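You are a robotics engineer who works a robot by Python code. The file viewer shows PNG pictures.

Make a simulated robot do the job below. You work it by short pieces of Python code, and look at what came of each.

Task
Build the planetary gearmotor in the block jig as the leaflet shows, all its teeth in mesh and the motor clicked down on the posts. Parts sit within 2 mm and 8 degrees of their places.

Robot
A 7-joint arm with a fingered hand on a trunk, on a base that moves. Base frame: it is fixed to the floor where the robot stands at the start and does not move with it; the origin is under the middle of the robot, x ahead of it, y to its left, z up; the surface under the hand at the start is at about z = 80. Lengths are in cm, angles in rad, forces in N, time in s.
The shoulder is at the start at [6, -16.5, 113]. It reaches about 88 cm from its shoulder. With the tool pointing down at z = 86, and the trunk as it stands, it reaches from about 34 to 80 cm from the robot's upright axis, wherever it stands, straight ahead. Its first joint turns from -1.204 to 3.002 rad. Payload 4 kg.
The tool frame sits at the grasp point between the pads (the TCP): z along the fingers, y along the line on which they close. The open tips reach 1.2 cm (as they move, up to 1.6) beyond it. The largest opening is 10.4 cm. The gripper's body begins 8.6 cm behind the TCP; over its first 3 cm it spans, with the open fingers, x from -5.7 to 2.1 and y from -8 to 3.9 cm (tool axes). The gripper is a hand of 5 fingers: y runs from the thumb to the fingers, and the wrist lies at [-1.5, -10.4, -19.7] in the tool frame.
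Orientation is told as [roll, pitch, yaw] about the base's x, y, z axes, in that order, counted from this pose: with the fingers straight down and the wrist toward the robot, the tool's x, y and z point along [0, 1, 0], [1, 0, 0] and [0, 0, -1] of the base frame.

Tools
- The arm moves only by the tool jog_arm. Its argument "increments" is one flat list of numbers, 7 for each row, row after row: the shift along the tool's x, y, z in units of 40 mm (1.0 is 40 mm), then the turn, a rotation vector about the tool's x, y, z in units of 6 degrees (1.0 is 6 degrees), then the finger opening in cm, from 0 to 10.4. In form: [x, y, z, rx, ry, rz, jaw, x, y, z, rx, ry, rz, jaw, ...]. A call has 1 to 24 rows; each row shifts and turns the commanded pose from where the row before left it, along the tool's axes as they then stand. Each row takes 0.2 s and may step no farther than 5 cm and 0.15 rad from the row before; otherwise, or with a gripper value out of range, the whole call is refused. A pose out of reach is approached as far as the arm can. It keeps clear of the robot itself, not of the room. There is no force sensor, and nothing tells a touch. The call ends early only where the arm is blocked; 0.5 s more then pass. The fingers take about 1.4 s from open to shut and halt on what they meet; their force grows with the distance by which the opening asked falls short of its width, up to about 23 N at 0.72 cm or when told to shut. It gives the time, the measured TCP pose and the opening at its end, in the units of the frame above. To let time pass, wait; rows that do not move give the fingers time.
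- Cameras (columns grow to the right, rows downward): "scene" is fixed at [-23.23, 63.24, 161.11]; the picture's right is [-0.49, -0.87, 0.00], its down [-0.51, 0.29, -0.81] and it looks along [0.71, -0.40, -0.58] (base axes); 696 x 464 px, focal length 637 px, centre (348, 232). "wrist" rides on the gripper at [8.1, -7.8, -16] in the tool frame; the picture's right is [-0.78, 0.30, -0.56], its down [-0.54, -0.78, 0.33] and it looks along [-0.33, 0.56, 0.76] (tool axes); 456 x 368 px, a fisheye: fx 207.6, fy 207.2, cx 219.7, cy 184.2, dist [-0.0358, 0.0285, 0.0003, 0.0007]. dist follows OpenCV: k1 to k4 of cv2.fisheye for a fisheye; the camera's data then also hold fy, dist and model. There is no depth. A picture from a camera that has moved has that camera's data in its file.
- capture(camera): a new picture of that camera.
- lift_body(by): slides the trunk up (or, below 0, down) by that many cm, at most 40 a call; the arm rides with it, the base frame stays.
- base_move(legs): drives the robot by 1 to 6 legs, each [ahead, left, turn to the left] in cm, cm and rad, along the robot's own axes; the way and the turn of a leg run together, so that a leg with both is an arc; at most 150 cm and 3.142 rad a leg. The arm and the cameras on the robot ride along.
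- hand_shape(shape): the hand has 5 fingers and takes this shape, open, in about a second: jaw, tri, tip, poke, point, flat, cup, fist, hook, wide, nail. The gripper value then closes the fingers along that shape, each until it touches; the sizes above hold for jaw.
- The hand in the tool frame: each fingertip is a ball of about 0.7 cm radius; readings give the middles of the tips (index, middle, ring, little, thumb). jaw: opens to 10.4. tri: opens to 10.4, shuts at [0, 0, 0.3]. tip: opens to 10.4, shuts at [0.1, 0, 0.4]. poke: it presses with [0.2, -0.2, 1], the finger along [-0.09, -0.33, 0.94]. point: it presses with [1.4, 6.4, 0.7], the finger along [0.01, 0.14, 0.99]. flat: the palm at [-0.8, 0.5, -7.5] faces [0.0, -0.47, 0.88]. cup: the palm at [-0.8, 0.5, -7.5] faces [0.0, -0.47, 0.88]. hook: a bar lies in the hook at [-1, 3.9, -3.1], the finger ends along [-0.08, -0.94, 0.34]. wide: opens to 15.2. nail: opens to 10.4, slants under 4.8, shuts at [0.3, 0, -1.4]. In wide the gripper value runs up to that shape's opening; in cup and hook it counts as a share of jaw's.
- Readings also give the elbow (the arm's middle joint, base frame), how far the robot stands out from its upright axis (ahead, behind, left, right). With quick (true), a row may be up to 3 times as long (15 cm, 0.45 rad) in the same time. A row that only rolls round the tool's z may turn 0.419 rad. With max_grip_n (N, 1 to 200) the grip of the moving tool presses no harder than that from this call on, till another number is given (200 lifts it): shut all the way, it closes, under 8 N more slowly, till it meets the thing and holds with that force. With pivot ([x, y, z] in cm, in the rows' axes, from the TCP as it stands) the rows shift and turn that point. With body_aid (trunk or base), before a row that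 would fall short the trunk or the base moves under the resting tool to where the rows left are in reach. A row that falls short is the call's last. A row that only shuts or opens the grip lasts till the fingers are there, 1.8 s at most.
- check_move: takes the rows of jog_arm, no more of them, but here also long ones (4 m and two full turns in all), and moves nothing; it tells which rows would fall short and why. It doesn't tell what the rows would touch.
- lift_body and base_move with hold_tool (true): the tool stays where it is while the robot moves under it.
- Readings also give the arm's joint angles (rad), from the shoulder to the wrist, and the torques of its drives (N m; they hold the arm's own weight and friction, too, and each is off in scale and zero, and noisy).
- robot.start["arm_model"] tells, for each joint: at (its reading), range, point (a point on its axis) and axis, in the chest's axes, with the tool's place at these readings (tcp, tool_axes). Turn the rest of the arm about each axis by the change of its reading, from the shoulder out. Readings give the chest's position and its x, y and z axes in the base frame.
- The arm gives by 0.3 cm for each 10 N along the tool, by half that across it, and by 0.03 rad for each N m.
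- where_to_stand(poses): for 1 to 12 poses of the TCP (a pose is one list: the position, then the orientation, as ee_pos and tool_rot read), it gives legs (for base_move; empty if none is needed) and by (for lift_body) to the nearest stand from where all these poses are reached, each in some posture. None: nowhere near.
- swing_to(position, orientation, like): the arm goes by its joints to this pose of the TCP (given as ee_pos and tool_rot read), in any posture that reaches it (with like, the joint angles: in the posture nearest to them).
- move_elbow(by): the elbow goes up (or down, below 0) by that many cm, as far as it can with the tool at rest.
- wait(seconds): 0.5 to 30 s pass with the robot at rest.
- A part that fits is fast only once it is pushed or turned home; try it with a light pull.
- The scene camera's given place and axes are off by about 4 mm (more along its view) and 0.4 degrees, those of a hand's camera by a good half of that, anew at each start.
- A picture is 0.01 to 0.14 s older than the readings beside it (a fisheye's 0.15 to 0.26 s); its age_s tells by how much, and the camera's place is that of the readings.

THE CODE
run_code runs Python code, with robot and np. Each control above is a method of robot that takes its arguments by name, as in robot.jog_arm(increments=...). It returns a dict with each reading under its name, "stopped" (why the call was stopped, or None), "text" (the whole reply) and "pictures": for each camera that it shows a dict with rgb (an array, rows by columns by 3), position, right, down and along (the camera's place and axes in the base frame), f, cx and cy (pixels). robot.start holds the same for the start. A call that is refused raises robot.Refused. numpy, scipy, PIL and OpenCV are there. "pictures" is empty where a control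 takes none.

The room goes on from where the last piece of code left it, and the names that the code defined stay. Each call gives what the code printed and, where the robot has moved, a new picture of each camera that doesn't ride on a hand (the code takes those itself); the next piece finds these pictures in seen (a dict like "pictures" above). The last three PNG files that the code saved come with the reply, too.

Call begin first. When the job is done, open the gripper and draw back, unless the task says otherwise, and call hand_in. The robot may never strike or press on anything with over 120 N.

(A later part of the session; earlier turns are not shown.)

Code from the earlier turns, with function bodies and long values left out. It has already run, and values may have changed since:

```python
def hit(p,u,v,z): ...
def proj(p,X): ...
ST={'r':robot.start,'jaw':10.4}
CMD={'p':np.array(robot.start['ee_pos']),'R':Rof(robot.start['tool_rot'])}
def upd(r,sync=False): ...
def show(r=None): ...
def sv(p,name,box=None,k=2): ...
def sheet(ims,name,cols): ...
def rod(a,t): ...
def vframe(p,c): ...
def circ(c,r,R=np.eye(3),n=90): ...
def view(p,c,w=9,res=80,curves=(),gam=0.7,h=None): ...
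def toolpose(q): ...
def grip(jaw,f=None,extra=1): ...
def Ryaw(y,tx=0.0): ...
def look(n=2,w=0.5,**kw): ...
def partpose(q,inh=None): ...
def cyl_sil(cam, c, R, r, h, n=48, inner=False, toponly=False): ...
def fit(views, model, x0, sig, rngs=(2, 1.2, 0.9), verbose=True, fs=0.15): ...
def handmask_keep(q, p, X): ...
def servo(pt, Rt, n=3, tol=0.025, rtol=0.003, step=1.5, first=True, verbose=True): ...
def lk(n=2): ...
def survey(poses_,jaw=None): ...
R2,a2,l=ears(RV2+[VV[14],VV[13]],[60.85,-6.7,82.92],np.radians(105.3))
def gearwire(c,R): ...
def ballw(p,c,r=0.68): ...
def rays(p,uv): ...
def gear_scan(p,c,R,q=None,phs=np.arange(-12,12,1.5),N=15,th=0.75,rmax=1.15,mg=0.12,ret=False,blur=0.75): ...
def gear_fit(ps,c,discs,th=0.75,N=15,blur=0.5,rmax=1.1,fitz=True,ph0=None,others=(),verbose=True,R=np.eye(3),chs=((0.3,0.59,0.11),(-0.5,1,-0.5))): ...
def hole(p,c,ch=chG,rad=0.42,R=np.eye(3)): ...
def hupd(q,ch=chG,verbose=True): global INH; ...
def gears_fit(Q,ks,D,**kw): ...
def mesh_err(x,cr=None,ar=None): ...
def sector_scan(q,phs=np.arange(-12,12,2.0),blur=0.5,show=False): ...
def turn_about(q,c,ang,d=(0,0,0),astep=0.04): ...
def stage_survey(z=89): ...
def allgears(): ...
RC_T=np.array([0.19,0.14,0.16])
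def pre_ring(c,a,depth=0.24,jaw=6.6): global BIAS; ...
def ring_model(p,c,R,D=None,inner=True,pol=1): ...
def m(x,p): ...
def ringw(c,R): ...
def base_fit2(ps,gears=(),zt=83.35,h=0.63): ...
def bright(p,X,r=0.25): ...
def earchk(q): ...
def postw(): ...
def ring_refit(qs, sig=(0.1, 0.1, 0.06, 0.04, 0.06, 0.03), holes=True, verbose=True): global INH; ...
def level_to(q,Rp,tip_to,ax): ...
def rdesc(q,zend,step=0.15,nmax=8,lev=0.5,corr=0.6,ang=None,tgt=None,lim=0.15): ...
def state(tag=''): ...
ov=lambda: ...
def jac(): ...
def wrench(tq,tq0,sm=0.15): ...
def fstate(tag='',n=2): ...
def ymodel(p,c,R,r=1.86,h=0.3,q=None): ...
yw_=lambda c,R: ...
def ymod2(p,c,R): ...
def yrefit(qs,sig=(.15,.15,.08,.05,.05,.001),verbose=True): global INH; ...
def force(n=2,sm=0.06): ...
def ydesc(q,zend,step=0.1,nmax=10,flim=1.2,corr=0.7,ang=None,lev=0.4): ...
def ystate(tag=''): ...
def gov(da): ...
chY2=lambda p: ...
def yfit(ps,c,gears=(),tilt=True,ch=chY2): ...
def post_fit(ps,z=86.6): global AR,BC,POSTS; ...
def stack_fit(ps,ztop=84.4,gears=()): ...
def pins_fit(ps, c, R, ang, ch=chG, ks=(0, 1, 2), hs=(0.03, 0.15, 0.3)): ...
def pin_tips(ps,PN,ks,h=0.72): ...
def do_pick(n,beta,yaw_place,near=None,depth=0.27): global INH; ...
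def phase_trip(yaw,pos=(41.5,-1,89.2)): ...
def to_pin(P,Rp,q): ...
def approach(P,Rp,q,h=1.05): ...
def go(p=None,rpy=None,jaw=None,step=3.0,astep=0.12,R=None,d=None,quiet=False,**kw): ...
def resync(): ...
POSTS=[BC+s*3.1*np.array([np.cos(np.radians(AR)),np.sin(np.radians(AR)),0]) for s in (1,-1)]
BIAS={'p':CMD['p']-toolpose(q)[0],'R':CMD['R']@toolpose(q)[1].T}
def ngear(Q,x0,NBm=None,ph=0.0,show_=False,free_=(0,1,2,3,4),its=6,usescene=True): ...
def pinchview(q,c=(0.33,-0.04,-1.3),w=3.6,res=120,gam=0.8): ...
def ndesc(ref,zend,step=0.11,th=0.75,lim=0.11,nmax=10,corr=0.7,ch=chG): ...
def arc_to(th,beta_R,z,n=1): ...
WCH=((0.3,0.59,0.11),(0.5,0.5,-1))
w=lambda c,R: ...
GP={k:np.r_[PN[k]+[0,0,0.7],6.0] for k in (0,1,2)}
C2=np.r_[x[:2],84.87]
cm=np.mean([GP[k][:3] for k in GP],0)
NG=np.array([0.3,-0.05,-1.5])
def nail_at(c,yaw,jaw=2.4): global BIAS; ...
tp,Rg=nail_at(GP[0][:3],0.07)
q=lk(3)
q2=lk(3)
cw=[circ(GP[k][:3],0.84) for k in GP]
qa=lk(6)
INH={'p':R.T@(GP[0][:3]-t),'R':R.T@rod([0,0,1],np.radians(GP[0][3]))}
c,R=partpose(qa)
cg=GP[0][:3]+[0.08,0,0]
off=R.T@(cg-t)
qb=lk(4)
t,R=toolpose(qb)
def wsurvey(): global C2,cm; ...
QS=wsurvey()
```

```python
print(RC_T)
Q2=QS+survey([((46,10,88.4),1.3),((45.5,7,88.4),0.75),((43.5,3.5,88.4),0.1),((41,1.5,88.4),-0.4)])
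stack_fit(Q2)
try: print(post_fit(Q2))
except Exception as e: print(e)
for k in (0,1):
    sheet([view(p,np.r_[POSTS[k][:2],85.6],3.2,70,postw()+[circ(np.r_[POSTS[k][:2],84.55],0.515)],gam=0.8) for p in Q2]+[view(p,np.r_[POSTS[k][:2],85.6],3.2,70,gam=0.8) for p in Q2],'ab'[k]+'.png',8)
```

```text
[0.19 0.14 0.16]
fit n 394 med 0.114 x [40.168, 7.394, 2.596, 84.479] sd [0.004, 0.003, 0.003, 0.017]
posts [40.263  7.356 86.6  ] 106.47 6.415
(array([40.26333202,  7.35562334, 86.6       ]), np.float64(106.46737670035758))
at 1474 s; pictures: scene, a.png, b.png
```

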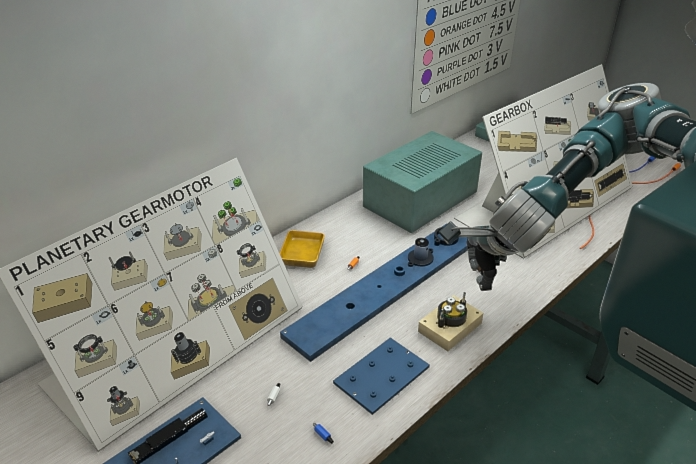

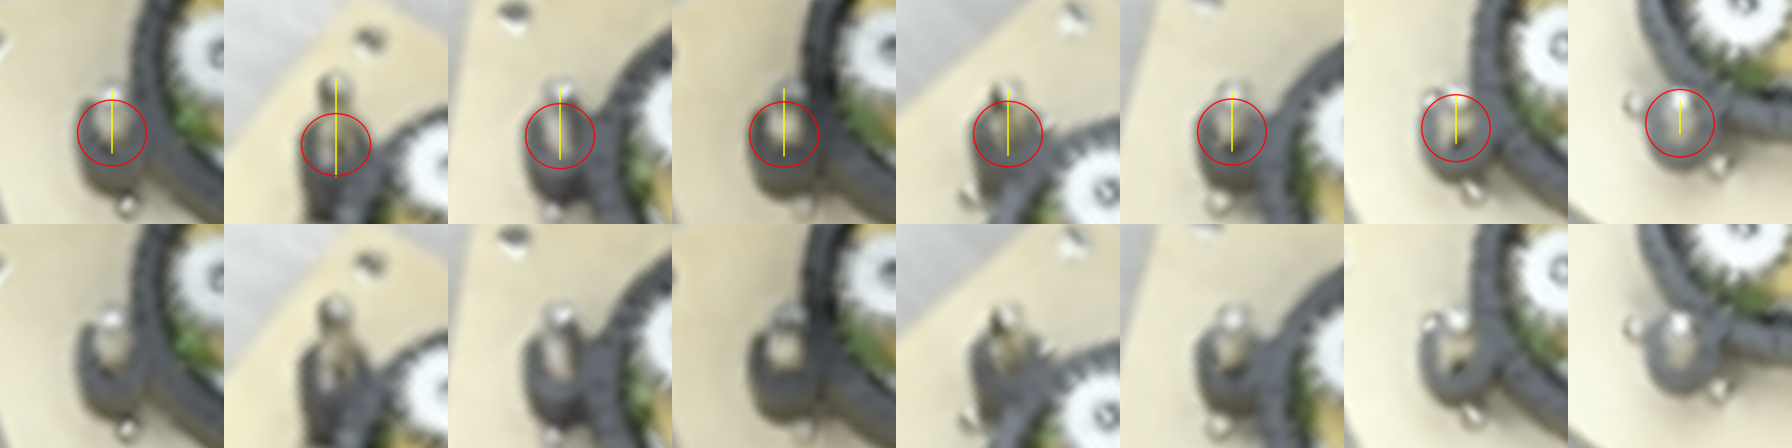

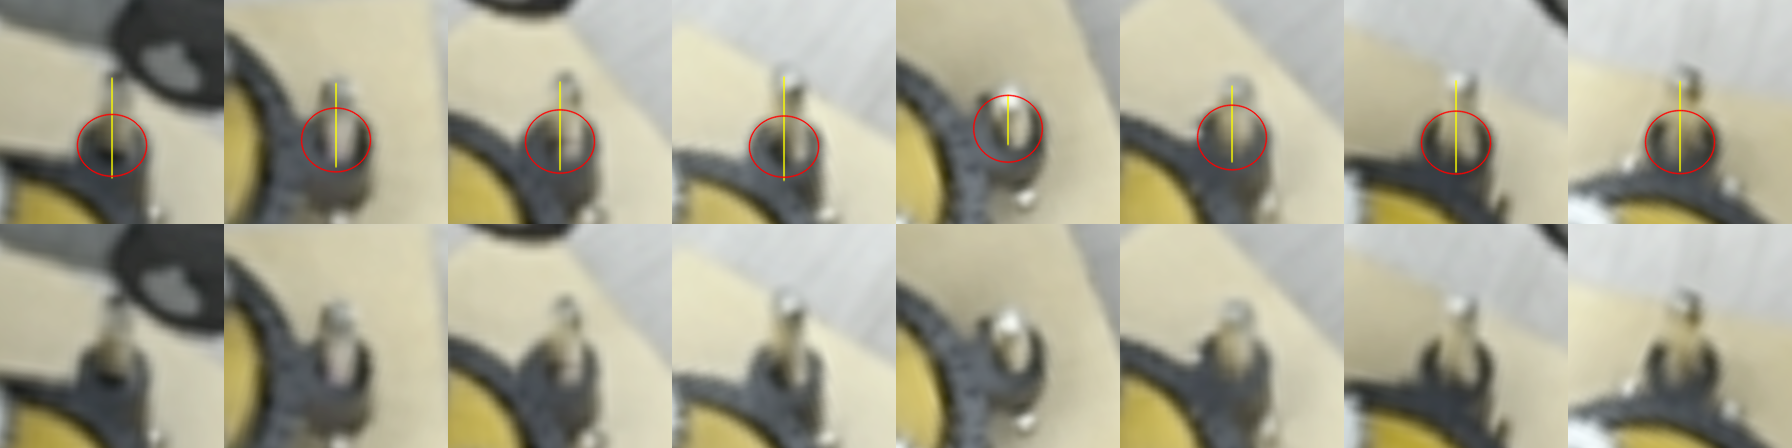

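```python
BC=np.array([40.155,7.39,83.35]);AR=105.4;POSTS=[BC+s*3.1*np.array([np.cos(np.radians(AR)),np.sin(np.radians(AR)),0]) for s in (1,-1)];PTOP=np.r_[BC[:2],86.6]
x=yfit(Q2,C2,gears=list(GP.values()));x=yfit(Q2,C2,gears=list(GP.values()),tilt=False);C2=np.r_[x[:2],84.87];D2=[(C2,1.86),(C2-[0,0,0.3],2.2)]
gears_fit(Q2,[0,1,2],D2,chs=WCH);cm=np.mean([GP[k][:3] for k in GP],0);print(cm)
print([(float(mesh_err(GP[k])[0]),float(mesh_err(GP[k],cm)[0])) for k in GP])
cw=[circ(np.r_[BC[:2],84.55],2.58),(circ(np.r_[BC[:2],84.87],1.87),(0,255,255))]
sheet([view(p,C2,6,80,cw,gam=0.8) for p in Q2],'a.png',4)
```

```text
fit n 199 med 0.11 x [40.26, 7.355, 84.807, 0.012, 0.022, 1.878] sd [0.006, 0.005, 0.018, 0.011, 0.014, 0.004]
fit n 199 med 0.106 x [40.263, 7.354, 84.796, 0.0, 0.0, 1.874] sd [0.006, 0.003, 0.017, 0.001, 0.001, 0.002]
  centre [40.062  8.682 85.52 ] phase 9.6 per view [ 8.9  9.1 10.1  9.9  9.3  9.7 10.  10.3] [0.08 0.09 0.08 0.06 0.14 0.1  0.08 0.1 ] cost [0.94 1.16 1.01 1.14 0.88 0.84 1.04 0.98]
0 r 1.343 ang 98.6 z 0.65
  centre [39.165  6.521 85.51 ] phase 2.7 per view [2.4 3.  3.2 2.9 2.7 2.1 3.3 2.4] [0.1  0.07 0.1  0.14 0.11 0.09 0.12 0.12] cost [0.85 0.85 0.95 0.9  0.88 0.92 0.92 0.9 ]
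1 r 1.378 ang 97.2 z 0.64
  centre [41.511  6.873 85.547] phase 4.8 per view [5.2 3.8 5.9 5.1 3.9 5.4 4.3 4.7] [0.07 0.06 0.06 0.08 0.11 0.09 0.06 0.07] cost [0.96 1.29 1.19 1.05 1.21 1.16 1.13 1.32]
2 r 1.338 ang 98.9 z 0.677
[40.24597051  7.3586565  85.52563206]
[(-0.105, -0.016), (-0.027, -0.109), (-0.051, -0.054)]
at 1474 s; pictures: a.png
```

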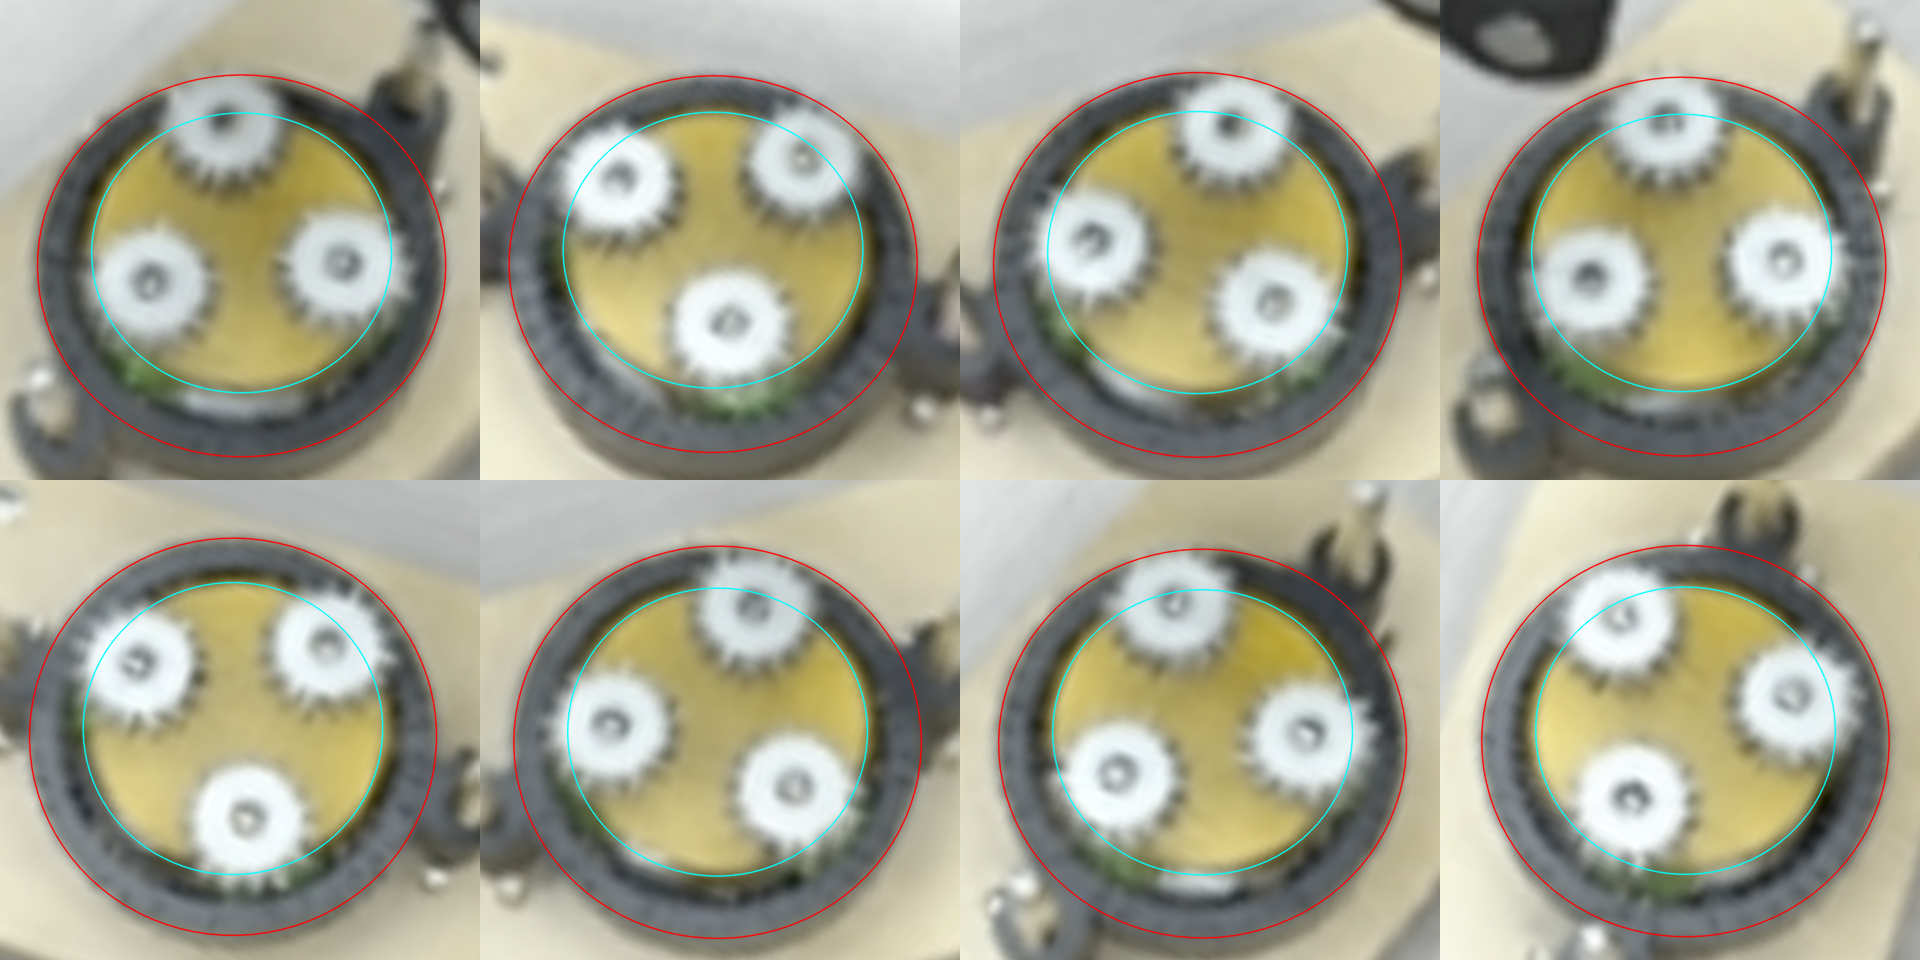

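```python
go([40,4,90],R=Ryaw(0.267),quiet=True);grip(7.0,5,2);q=lk(2);ft=np.array(q['ft']);IB=ft[0]+[0.15,0.15,-0.2];print(IB)
u=GP[2][:3]-cm;u[2]=0;u/=np.linalg.norm(u);print(u)
Rg=Ryaw(0.267);ball=np.r_[GP[2][:2],85.5]+u*(0.85+0.7+0.4);tp=ball-Rg@IB;print(tp)
go([tp[0],tp[1],89.5],R=Rg,quiet=True);go(tp+[0,0,2.5],step=1.2,quiet=True);q=look(2);BIAS={'p':CMD['p']-toolpose(q)[0],'R':CMD['R']@toolpose(q)[1].T}
q=servo(tp+[0,0,1.2],Rg,n=1,tol=0.07,rtol=0.02,verbose=False,step=0.8);free=np.mean([upd(robot.wait(seconds=0.5))['joint torques'] for i in range(2)],0)
q=servo(tp,Rg,n=2,tol=0.07,rtol=0.02,step=0.5);q=lk(4);print(force(1).round(1),q['ft'])
t,R=toolpose(q)
sheet([view(p,C2,9,60,[circ(GP[k][:3],0.84) for k in GP]+[ballw(p,t+R@IB,0.7)],gam=0.7) for p in (q,q['S'])],'a.png',2)
```

```text
w 7.08 [[0.04, 4.23, 0.38], [-0.89, -0.38, -4.67], [-2.49, -0.69, -5.7], [-3.6, -0.82, -6.21], [-0.08, -4.28, 0.19]] None
[0.19 4.38 0.18]
[ 0.93355737 -0.35842801  0.        ]
[39.15661069  4.83520582 85.68      ]
  err [-0.048  0.125  0.016] [-0.0016 -0.0005 -0.0023]
  err [-0.001 -0.077 -0.085] [ 0.0062 -0.0069  0.0072]
  err [-0.08  -0.038  0.047] [ 0.0007  0.004  -0.0028]
[-0.2  0.2  0.7 -1.6  4.1 -4.5] [[0.04, 4.23, 0.38], [-0.89, -0.38, -4.67], [-2.49, -0.69, -5.7], [-3.6, -0.82, -6.21], [0.15, -4.32, 0.17]]
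at 1488 s; pictures: scene, a.png
```

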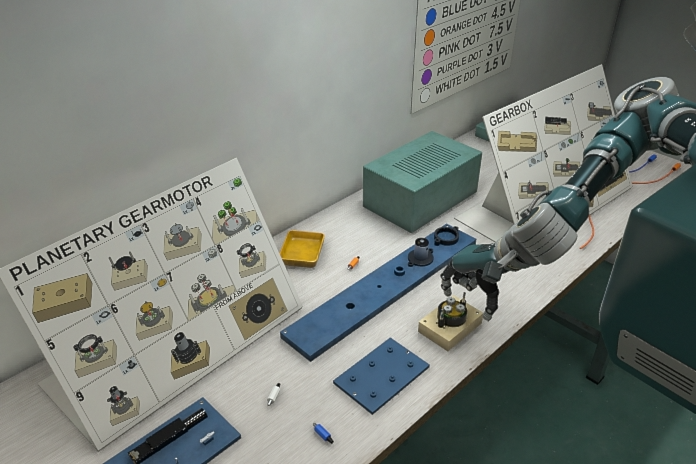

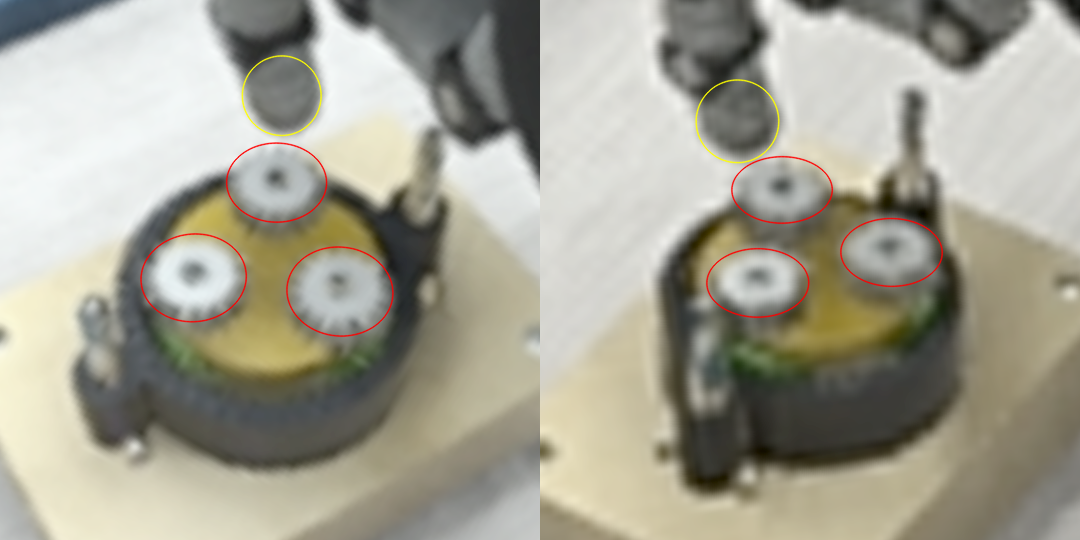

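```python
def gtrack(q,G0=None):
    G0=G0 or GP;o={}
    for k in G0: o[k]=gear_fit([q],G0[k][:3],D2,others=[G0[j][:3] for j in G0 if j!=k],ph0=G0[k][3],verbose=False,chs=WCH,fitz=False)
    return o
def nstate(q):
    t,R=toolpose(q);b=t+R@(np.array(q['ft'][0])+[0.15,0.15,-0.2]);g=gtrack(q);d=np.array([g[k][:2]-g0[k][:2] for k in g]);e=b-GP[2][:3]
    print('ball gap',round(e@u-1.55,3),'side',round(np.cross(u,e)[2],3),'z',round(b[2],2),'moved',(d@u[:2]).round(3),'lat',(d@[-u[1],u[0]]).round(3),'ph',[round(g[k][3],1) for k in g]);return b,(d@u[:2]).mean()
g0=gtrack(q);print({k:(g0[k]-GP[k]).round(3) for k in g0})
b,m=nstate(q)
for gap in (0.18,0.08,0.0,-0.06,-0.12,-0.18,-0.24):
    tg=np.r_[GP[2][:2],85.42]+u*(1.55+gap);go(d=(tg-b)*[0.85,0.85,0.7],step=0.1,quiet=True);q=lk(4);b,m=nstate(q)
    if m<-0.055: break
```

```text
{0: array([ 0.015, -0.013,  0.   ,  0.568]), 1: array([ 0.025, -0.011,  0.   ,  0.477]), 2: array([ 0.009, -0.017,  0.   ,  0.588])}
ball gap 0.446 side 0.066 z 85.46 moved [0. 0. 0.] lat [0. 0. 0.] ph [np.float64(10.2), np.float64(3.2), np.float64(5.4)]
ball gap 0.278 side 0.055 z 85.5 moved [-0.003  0.003 -0.006] lat [ 0.013 -0.005  0.003] ph [np.float64(9.9), np.float64(4.0), np.float64(3.9)]
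ball gap 0.128 side -0.053 z 85.4 moved [0.003 0.001 0.012] lat [ 0.006 -0.007 -0.002] ph [np.float64(10.7), np.float64(3.6), np.float64(4.0)]
ball gap -0.018 side -0.005 z 85.46 moved [-0.013 -0.021 -0.018] lat [0.009 0.005 0.001] ph [np.float64(9.8), np.float64(3.7), np.float64(5.9)]
ball gap -0.018 side -0.007 z 85.46 moved [-0.015 -0.022 -0.016] lat [0.009 0.004 0.   ] ph [np.float64(9.9), np.float64(4.5), np.float64(5.9)]
ball gap -0.107 side -0.017 z 85.45 moved [-0.019 -0.057 -0.042] lat [ 0.012 -0.002 -0.011] ph [np.float64(11.3), np.float64(3.5), np.float64(4.3)]
ball gap -0.179 side -0.013 z 85.41 moved [-0.039 -0.101 -0.06 ] lat [ 0.005 -0.019 -0.021] ph [np.float64(1.7), np.float64(3.9), np.float64(4.4)]
at 1496 s; pictures: scene
```

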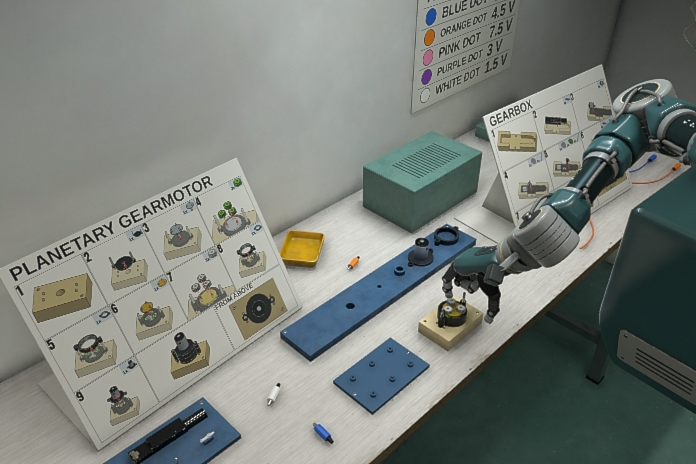

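```python
go(d=u*0.5,step=0.2,quiet=True);go(d=[0,0,4],step=1,quiet=True);grip(2.5,5,1);show()
for k in GP: GP[k][:3]-=0.07*u
C2=C2-0.07*u
QS=wsurvey();Q2=QS+survey([((46,10,88.4),1.3),((45.5,7,88.4),0.75),((43.5,3.5,88.4),0.1),((41,1.5,88.4),-0.4)])
stack_fit(Q2);x=yfit(Q2,C2,gears=list(GP.values()),tilt=False)
gears_fit(Q2,[0,1,2],D2,chs=WCH);cm=np.mean([GP[k][:3] for k in GP],0);print(cm)
print([(float(mesh_err(GP[k])[0]),float(mesh_err(GP[k],cm)[0])) for k in GP])
```

```text
w 2.38 [[0.19, 1.87, -1.36], [-0.98, -0.44, -4.76], [-2.49, -0.69, -5.7], [-3.66, -0.76, -6.18], [0.21, -2.03, -1.5]] None
t 1500.4 pos [39.05, 4.95, 89.54] rot [-0.003, -0.003, 0.269] w 2.38 stop None | cmd [39.04  4.8  89.5 ] [ 0.006 -0.012  0.278]
fit n 104 med 0.102 x [40.063, 7.413, 84.883, 0.009, 0.029, 1.881] sd [0.011, 0.007, 0.025, 0.014, 0.018, 0.006]
  centre [39.944  8.72  85.517] phase 9.3 per view [ 9.5  7.7 10.2  9.3] [0.06 0.05 0.07 0.06] cost [1.03 1.16 0.9  1.05]
0 r 1.313 ang 95.2 z 0.647
  centre [39.018  6.556 85.537] phase 2.7 per view [2.8 2.9 3.2 2.3] [0.09 0.05 0.08 0.11] cost [0.92 0.88 0.9  0.87]
1 r 1.351 ang 99.3 z 0.667
  centre [41.378  6.892 85.579] phase 11.2 per view [10.2  8.4 13.1 12.1] [0.02 0.01 0.02 0.02] cost [1.3  1.31 1.35 1.33]
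2 r 1.414 ang 98.4 z 0.709
[40.11314156  7.38964854 85.54419336]
[(0.006, -0.036), (-0.146, -0.122), (0.003, 0.019)]
fit n 415 med 0.127 x [40.173, 7.403, 2.596, 84.48] sd [0.004, 0.003, 0.004, 0.018]
fit n 207 med 0.114 x [40.076, 7.41, 84.846, 0.0, 0.0, 1.878] sd [0.005, 0.003, 0.016, 0.001, 0.001, 0.002]
  centre [39.923  8.717 85.527] phase 9.6 per view [ 9.6  8.6 10.   9.5 10.   9.8  9.9  8.6] [0.06 0.06 0.07 0.07 0.13 0.1  0.09 0.09] cost [1.19 1.24 1.07 1.09 1.01 1.01 1.02 1.08]
0 r 1.404 ang 104.0 z 0.657
  centre [39.008  6.559 85.516] phase 2.5 per view [2.6 2.6 2.9 2.7 2.3 2.7 1.8 2.8] [0.09 0.04 0.09 0.12 0.09 0.09 0.11 0.08] cost [1.06 1.05 0.99 0.92 0.96 0.99 1.02 1.09]
1 r 1.486 ang 92.4 z 0.646
  centre [41.332  6.898 85.586] phase 8.9 per view [ 8.5  7.4 10.1  9.7  8.2  8.5  9.9  9.3] [0.05 0.04 0.06 0.05 0.11 0.08 0.04 0.08] cost [1.37 1.34 1.38 1.29 1.24 1.36 1.46 1.38]
2 r 1.163 ang 96.9 z 0.716
[40.08758664  7.39100479 85.54299271]
[(0.03, -0.037), (-0.156, -0.116), (-0.041, -0.015)]
at 1515 s; pictures: scene, a.png
```

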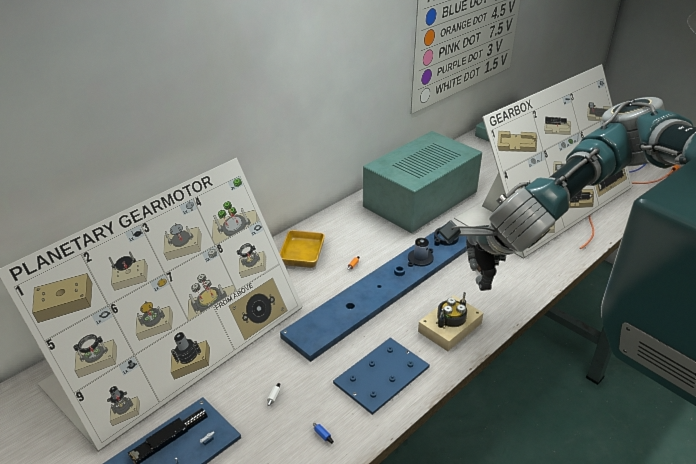

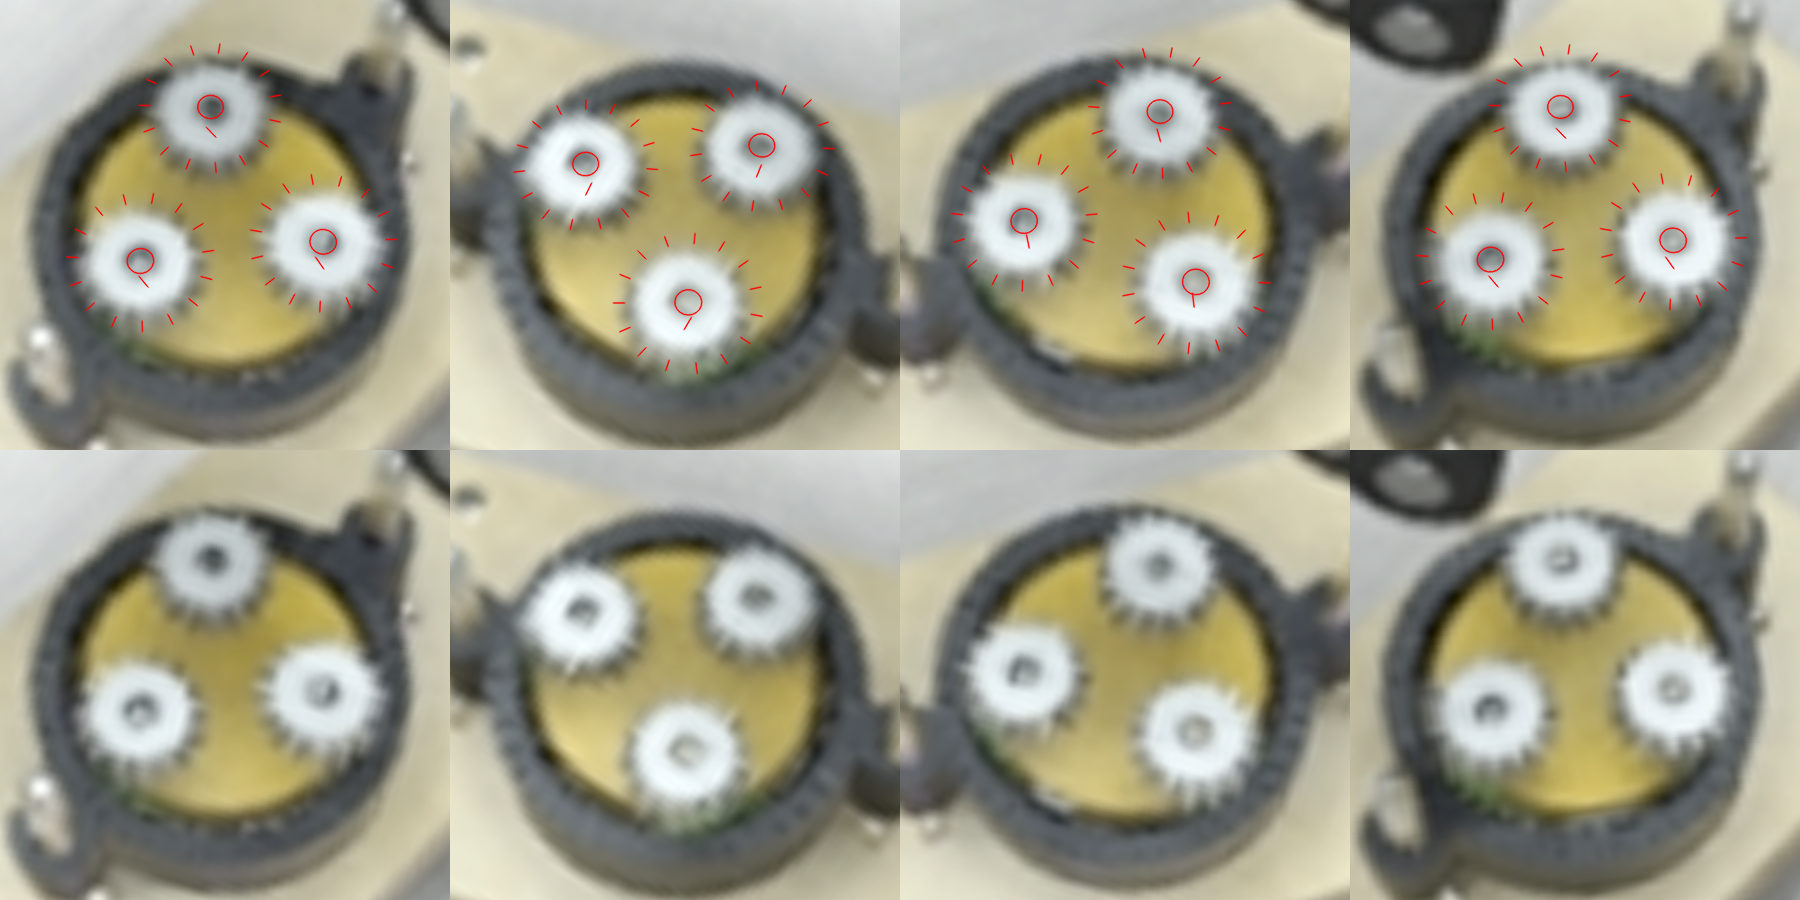

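```python
C2=np.array([40.076,7.41,84.87]);D2=[(C2,1.86),(C2-[0,0,0.3],2.2)]
gears_fit(Q2,[0,1,2],D2,chs=WCH);cm=np.mean([GP[k][:3] for k in GP],0);print(cm)
print([(float(mesh_err(GP[k])[0]),float(mesh_err(GP[k],cm)[0])) for k in GP])
BC=np.array([40.165,7.398,83.35]);POSTS=[BC+s*3.1*np.array([np.cos(np.radians(AR)),np.sin(np.radians(AR)),0]) for s in (1,-1)];PTOP=np.r_[BC[:2],86.6]
def ytrack(q,c,gears):
    def model(x,p):
        X,T,N=cyl_sil(p['position'],np.r_[x[:2],84.83],np.eye(3),1.877,0.22,n=90);keep=handmask_keep(q,p,X);uv=proj(p,X);sc=np.linalg.norm(proj(p,c+0.1*vframe(p,c)[1])-proj(p,c))/0.1
        for g in gears: keep&=np.linalg.norm(uv-proj(p,g[:3]-[0,0,0.35]),axis=1)>sc*1.15
        return [(X,T,N,-1,chY2,5,keep)]
    return fit([q],model,c[:2],[.3,.3],rngs=(2,1.2,0.9),verbose=False)
mid=(GP[0][:3]+GP[1][:3])/2;dd=GP[0][:3]-GP[1][:3];u=np.array([-dd[1],dd[0],0]);u/=np.linalg.norm(u);print(u,np.linalg.norm(dd))
go([41,6,90],R=Ryaw(0.267),quiet=True);grip(7.0,5,2);q=lk(2);ft=np.array(q['ft']);TB=ft[4]+[0.15,0.15,-0.1];print(TB)
Rg=Ryaw(0.267);ball=np.r_[mid[:2],85.85]+u*(1.0+0.6);tp=ball-Rg@TB;print(tp)
go([tp[0],tp[1],89.5],R=Rg,quiet=True);go(tp+[0,0,2.5],step=1.2,quiet=True);q=look(2);BIAS={'p':CMD['p']-toolpose(q)[0],'R':CMD['R']@toolpose(q)[1].T}
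q=servo(tp+[0,0,1.2],Rg,n=1,tol=0.07,rtol=0.02,verbose=False,step=0.8);free=np.mean([upd(robot.wait(seconds=0.5))['joint torques'] for i in range(2)],0)
q=servo(tp+[0,0,0.2],Rg,n=1,tol=0.07,rtol=0.02,step=0.5);q=lk(4);q['fi']=(0,);print(force(1).round(1),q['ft'],ytrack(q,C2,list(GP.values())))
t,R=toolpose(q)
sheet([view(p,C2,9,60,[circ(GP[k][:3],0.84) for k in GP]+[ballw(p,t+R@TB,0.7)],gam=0.7) for p in (q,q['S'])],'a.png',2)
```

```text
centre [39.918  8.719 85.529] phase 9.4 per view [9.4 8.8 9.8 9.3 9.9 9.5 9.7 8.4] [0.06 0.07 0.08 0.06 0.13 0.11 0.09 0.1 ] cost [1.05 1.13 0.89 1.04 0.88 0.84 0.87 0.92]
0 r 1.319 ang 96.9 z 0.659
  centre [38.999  6.558 85.514] phase 2.5 per view [2.3 2.7 3.  2.4 2.8 2.6 1.7 2.5] [0.11 0.05 0.09 0.11 0.1  0.1  0.13 0.08] cost [0.93 0.89 0.87 0.86 0.89 0.9  0.84 0.96]
1 r 1.373 ang 98.4 z 0.644
  centre [41.32   6.899 85.556] phase 8.9 per view [9.  8.3 9.5 9.8 8.2 8.4 8.7 9.2] [0.06 0.04 0.08 0.07 0.14 0.11 0.07 0.11] cost [1.2  1.13 1.19 1.21 0.87 1.11 1.2  1.11]
2 r 1.345 ang 97.7 z 0.686
[40.0789845   7.39202813 85.53320311]
[(0.033, -0.042), (0.153, -0.115), (-0.045, -0.017)]
[-0.92042935  0.39090896  0.        ] 2.3486287210771315
w 7.06 [[-0.01, 4.19, 0.12], [-0.97, -0.43, -4.67], [-2.49, -0.7, -5.57], [-3.66, -0.76, -6.18], [-0.02, -4.34, 0.22]] None
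[ 0.13 -4.19  0.12]
[42.06163169  9.2441427  85.97      ]
  err [-0.003  0.033 -0.046] [0.0058 0.0018 0.0076]
[ 0.3  0.4 -0.2 -2.   5.8  0.2] [[-0.01, 4.19, 0.12], [-0.97, -0.43, -4.67], [-2.49, -0.7, -5.57], [-3.66, -0.76, -6.18], [-0.02, -4.34, 0.22]] [40.08151919  7.44119106]
at 1527 s; pictures: scene, a.png
```

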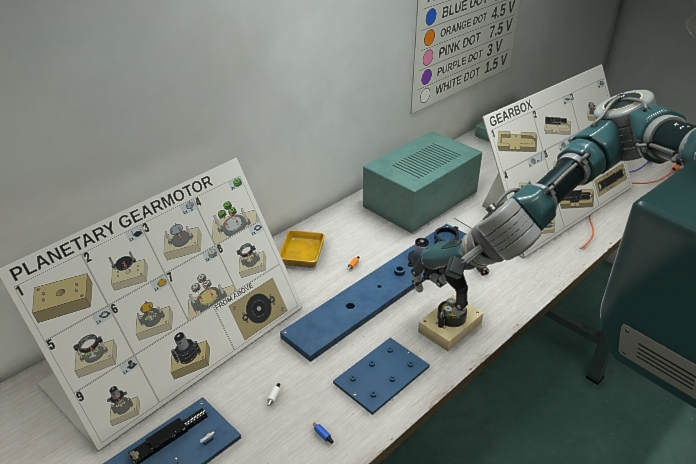

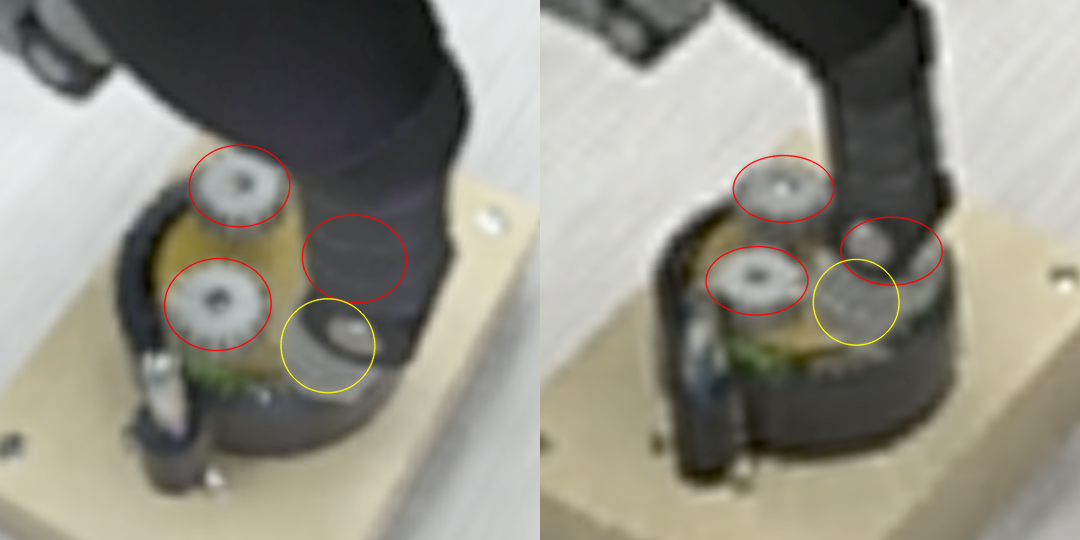

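```python
def tstate(q):
    t,R=toolpose(q);b=t+R@(np.array(q['ft'][4])+[0.15,0.15,-0.1]);q['fi']=(0,);y=ytrack(q,C2,list(GP.values()));e=b-mid
    hs=np.array([hole(q,GP[k][:3])[0][:2] for k in (0,2)])
    print('ball d',round(e@u,3),'side',round(np.cross(u,e)[2],3),'z',round(b[2],2),'disc',y.round(3),'holes',(hs-np.array([GP[k][:2] for k in (0,2)])).round(3).tolist(),wrench(ST['r']['joint torques'],free,0.06)[:3].round(1));return b,y
b,y0=tstate(q)
for dist in (1.4,1.25,1.15,1.08,1.01,0.95,0.89,0.83):
    tg=np.r_[mid[:2],85.85]+u*dist;go(d=(tg-b)*[0.85,0.85,0.7],step=0.1,quiet=True);q=lk(4);b,y=tstate(q)
    if y[0]-y0[0]>0.05: break
sheet([view(p,C2,9,60,[circ(GP[k][:3],0.84) for k in GP],gam=0.7) for p in (q,q['S'])],'a.png',2)
```

```text
ball d 1.605 side 0.004 z 86.1 disc [40.082  7.441] holes [[0.061, -0.057], [-0.026, -0.086]] [ 0.3  0.4 -0.2]
ball d 1.381 side 0.045 z 85.91 disc [40.09   7.411] holes [[0.037, -0.054], [0.044, -0.091]] [ 0.5  0.5 -1. ]
ball d 1.224 side -0.044 z 85.87 disc [40.077  7.399] holes [[0.029, -0.05], [0.021, -0.092]] [ 0.5  0.6 -1. ]
ball d 1.23 side -0.041 z 85.87 disc [40.077  7.386] holes [[0.042, -0.054], [-0.001, -0.082]] [ 0.3  0.2 -0.3]
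ball d 1.093 side -0.023 z 85.95 disc [40.103  7.403] holes [[0.067, -0.052], [-0.006, -0.101]] [ 0.3  0.3 -0.7]
ball d 1.07 side 0.101 z 85.89 disc [40.072  7.403] holes [[0.049, -0.029], [0.102, -0.028]] [ 0.5  0.4 -1.3]
ball d 0.845 side -0.023 z 85.86 disc [40.125  7.362] holes [[0.072, -0.048], [0.08, -0.045]] [ 0.5  0.3 -0.9]
ball d 0.933 side 0.085 z 85.82 disc [40.134  7.346] holes [[0.062, -0.062], [0.096, -0.072]] [-0.1  0.1 -0.2]
at 1536 s; pictures: scene, a.png
```

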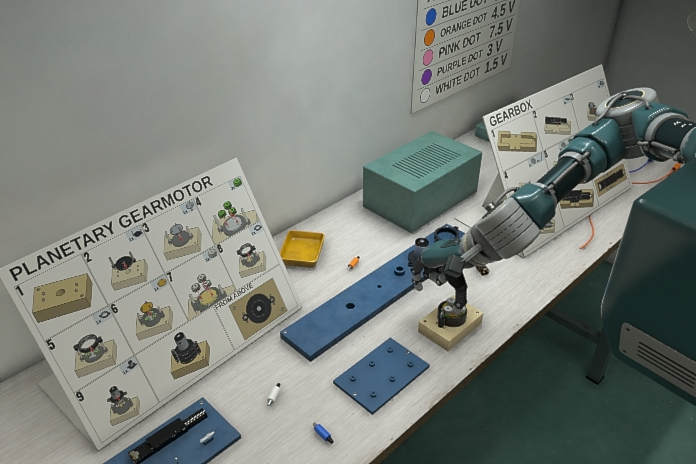

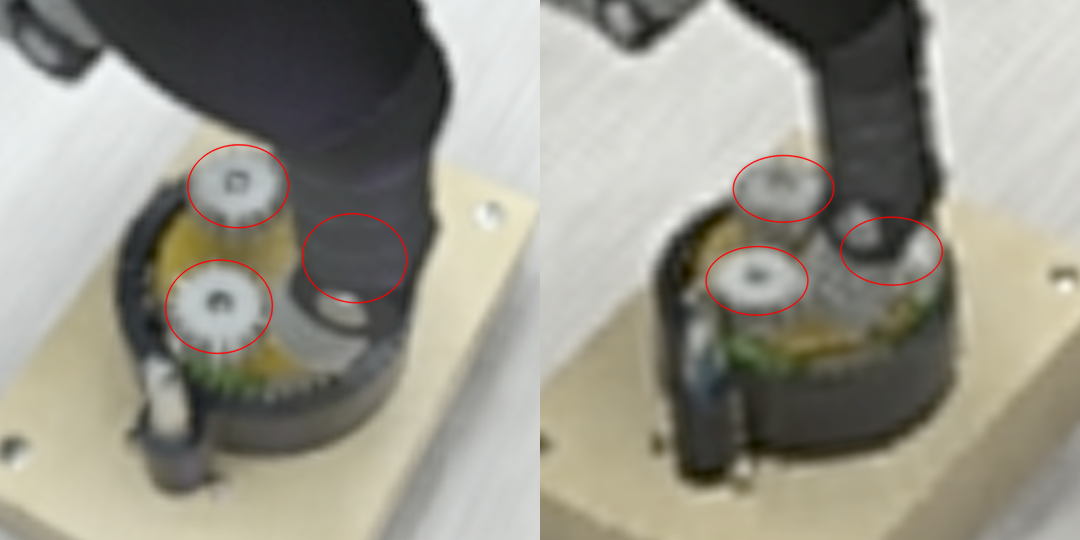

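```python
go(d=u*0.5+[0,0,0.2],step=0.2,quiet=True);go(d=[0,0,3.5],step=1,quiet=True);grip(2.5,5,1);show()
def full_survey():
    global C2,D2,cm
    Q2=survey([((46,10,88.4),1.3),((44,11,88.4),0.8),((45.5,7,88.4),0.75),((43.8,5.5,88.2),1.05),((44.2,7.5,88.2),0.8),((43.2,5.5,88.2),0.3),((43.5,3.5,88.4),0.1),((41,1.5,88.4),-0.4)])
    stack_fit(Q2);x=yfit(Q2,C2,gears=list(GP.values()),tilt=False);d=np.r_[x[:2]-C2[:2],0];C2=C2+d;D2=[(C2,1.86),(C2-[0,0,0.3],2.2)]
    for k in GP: GP[k][:3]+=d
    gears_fit(Q2,[0,1,2],D2,chs=WCH);cm=np.mean([GP[k][:3] for k in GP],0);print(cm)
    print([(float(mesh_err(GP[k])[0]),float(mesh_err(GP[k],cm)[0])) for k in GP])
    sheet([view(p,C2,6,80,[circ(np.r_[BC[:2],84.55],2.58)]+sum([gearwire(GP[k][:3],rod([0,0,1],np.radians(GP[k][3]))) for k in GP],[]),gam=0.8) for p in Q2],'a.png',4);return Q2
Q2=full_survey()
```

```text
w 2.49 [[0.35, 2.03, -1.34], [-0.93, -0.43, -4.81], [-2.49, -0.7, -5.57], [-3.62, -0.85, -6.2], [0.19, -1.99, -1.51]] None
t 1540.0 pos [42.25, 9.18, 89.63] rot [-0.008, 0.001, 0.26] w 2.49 stop None | cmd [42.08  9.04 89.61] [ 0.002 -0.008  0.272]
fit n 412 med 0.115 x [40.172, 7.396, 2.597, 84.478] sd [0.004, 0.003, 0.004, 0.018]
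fit n 202 med 0.136 x [40.12, 7.382, 84.822, 0.0, 0.0, 1.882] sd [0.006, 0.003, 0.017, 0.001, 0.001, 0.003]
  centre [39.928  8.721 85.523] phase 11.3 per view [11.7 11.6 11.6 10.9 11.7 11.6 10.8 10.8] [0.12 0.09 0.09 0.07 0.08 0.07 0.08 0.11] cost [0.9  0.99 0.86 1.16 0.91 0.89 0.95 0.96]
0 r 1.352 ang 98.1 z 0.653
  centre [39.081  6.501 85.514] phase 5.1 per view [6.1 5.  5.6 5.  5.  4.9 4.7 4.9] [0.09 0.13 0.11 0.06 0.1  0.12 0.1  0.11] cost [0.88 0.85 0.92 0.92 0.9  0.89 0.87 0.98]
1 r 1.363 ang 100.3 z 0.644
  centre [41.376  6.89  85.53 ] phase 10.2 per view [ 9.7 10.2  9.9 10.  10.9 10.2 10.1 10.7] [0.12 0.09 0.09 0.04 0.07 0.05 0.08 0.1 ] cost [0.92 1.22 1.19 1.15 1.24 1.17 1.23 1.33]
2 r 1.35 ang 98.6 z 0.66
[40.12848074  7.37056088 85.52238867]
[(0.059, 0.018), (-0.036, -0.033), (-0.024, 0.016)]
at 1555 s; pictures: scene, a.png
```

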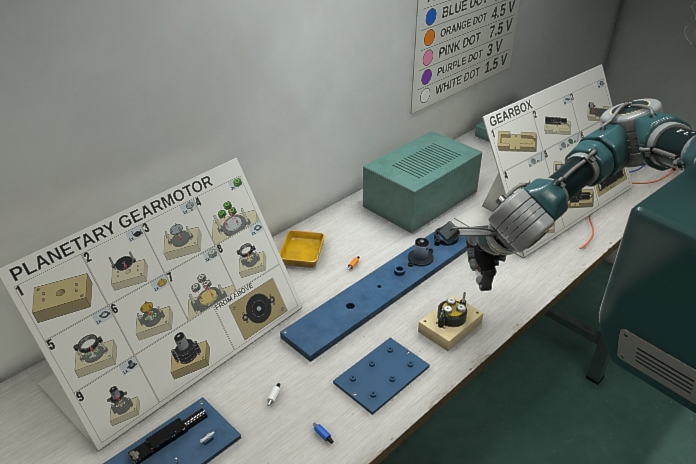

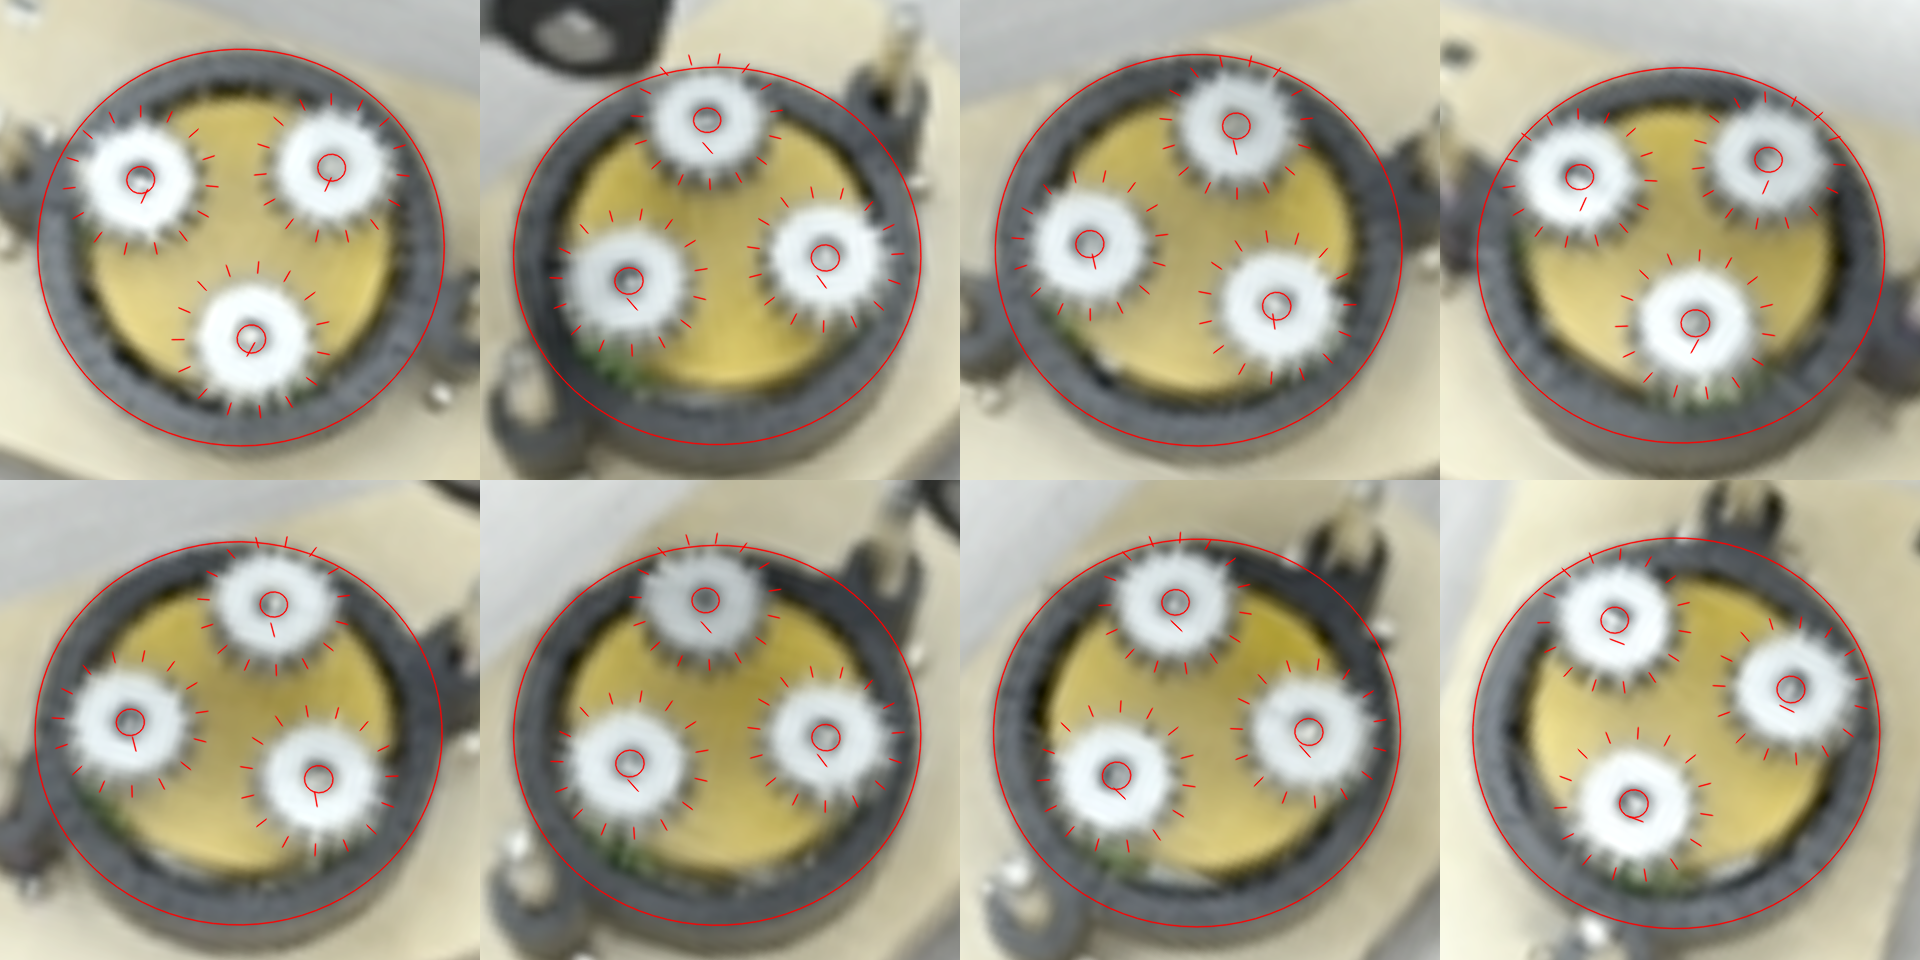

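```python
go([46,6,92],R=Ryaw(0.3),quiet=True);upd(robot.hand_shape(shape='tri'));q=resync();grip(6.6,7,2);show()
S=lk(2)['S']
for uv,z in [((413,231),80.2),((363,207),80.2),((481,200),80.2),((410,197),88),((482,152),88),((524,257),80.2),((484,206),80.2)]: print(uv,hit(S,*uv,z).round(1))
print(R2,a2)
sv(S,'a.png',(380,170,540,300),8)
```

```text
w 6.5 [[0.91, 3.99, 0.39], [-0.87, 3.96, 0.38], [-2.49, -0.7, -5.57], [-3.7, -0.82, -6.13], [0.01, -3.97, 0.39]] None
t 1560.0 pos [46.13, 6.11, 91.86] rot [-0.006, 0.006, 0.289] w 6.5 stop None | cmd [46.07  6.12 91.97] [0.  0.  0.3]
(413, 231) [68.  -3.3 80.2]
(363, 207) [81.4  1.5 80.2]
(481, 200) [ 70.4 -24.   80.2]
(410, 197) [69.8 -3.2 88. ]
(482, 152) [ 77.7 -29.   88. ]
(524, 257) [ 49.1 -18.1  80.2]
(484, 206) [ 68.1 -23.   80.2]
[60.84910097 -6.72815455 82.92      ] 1.8328496469170223
at 1561 s; pictures: scene, a.png
```

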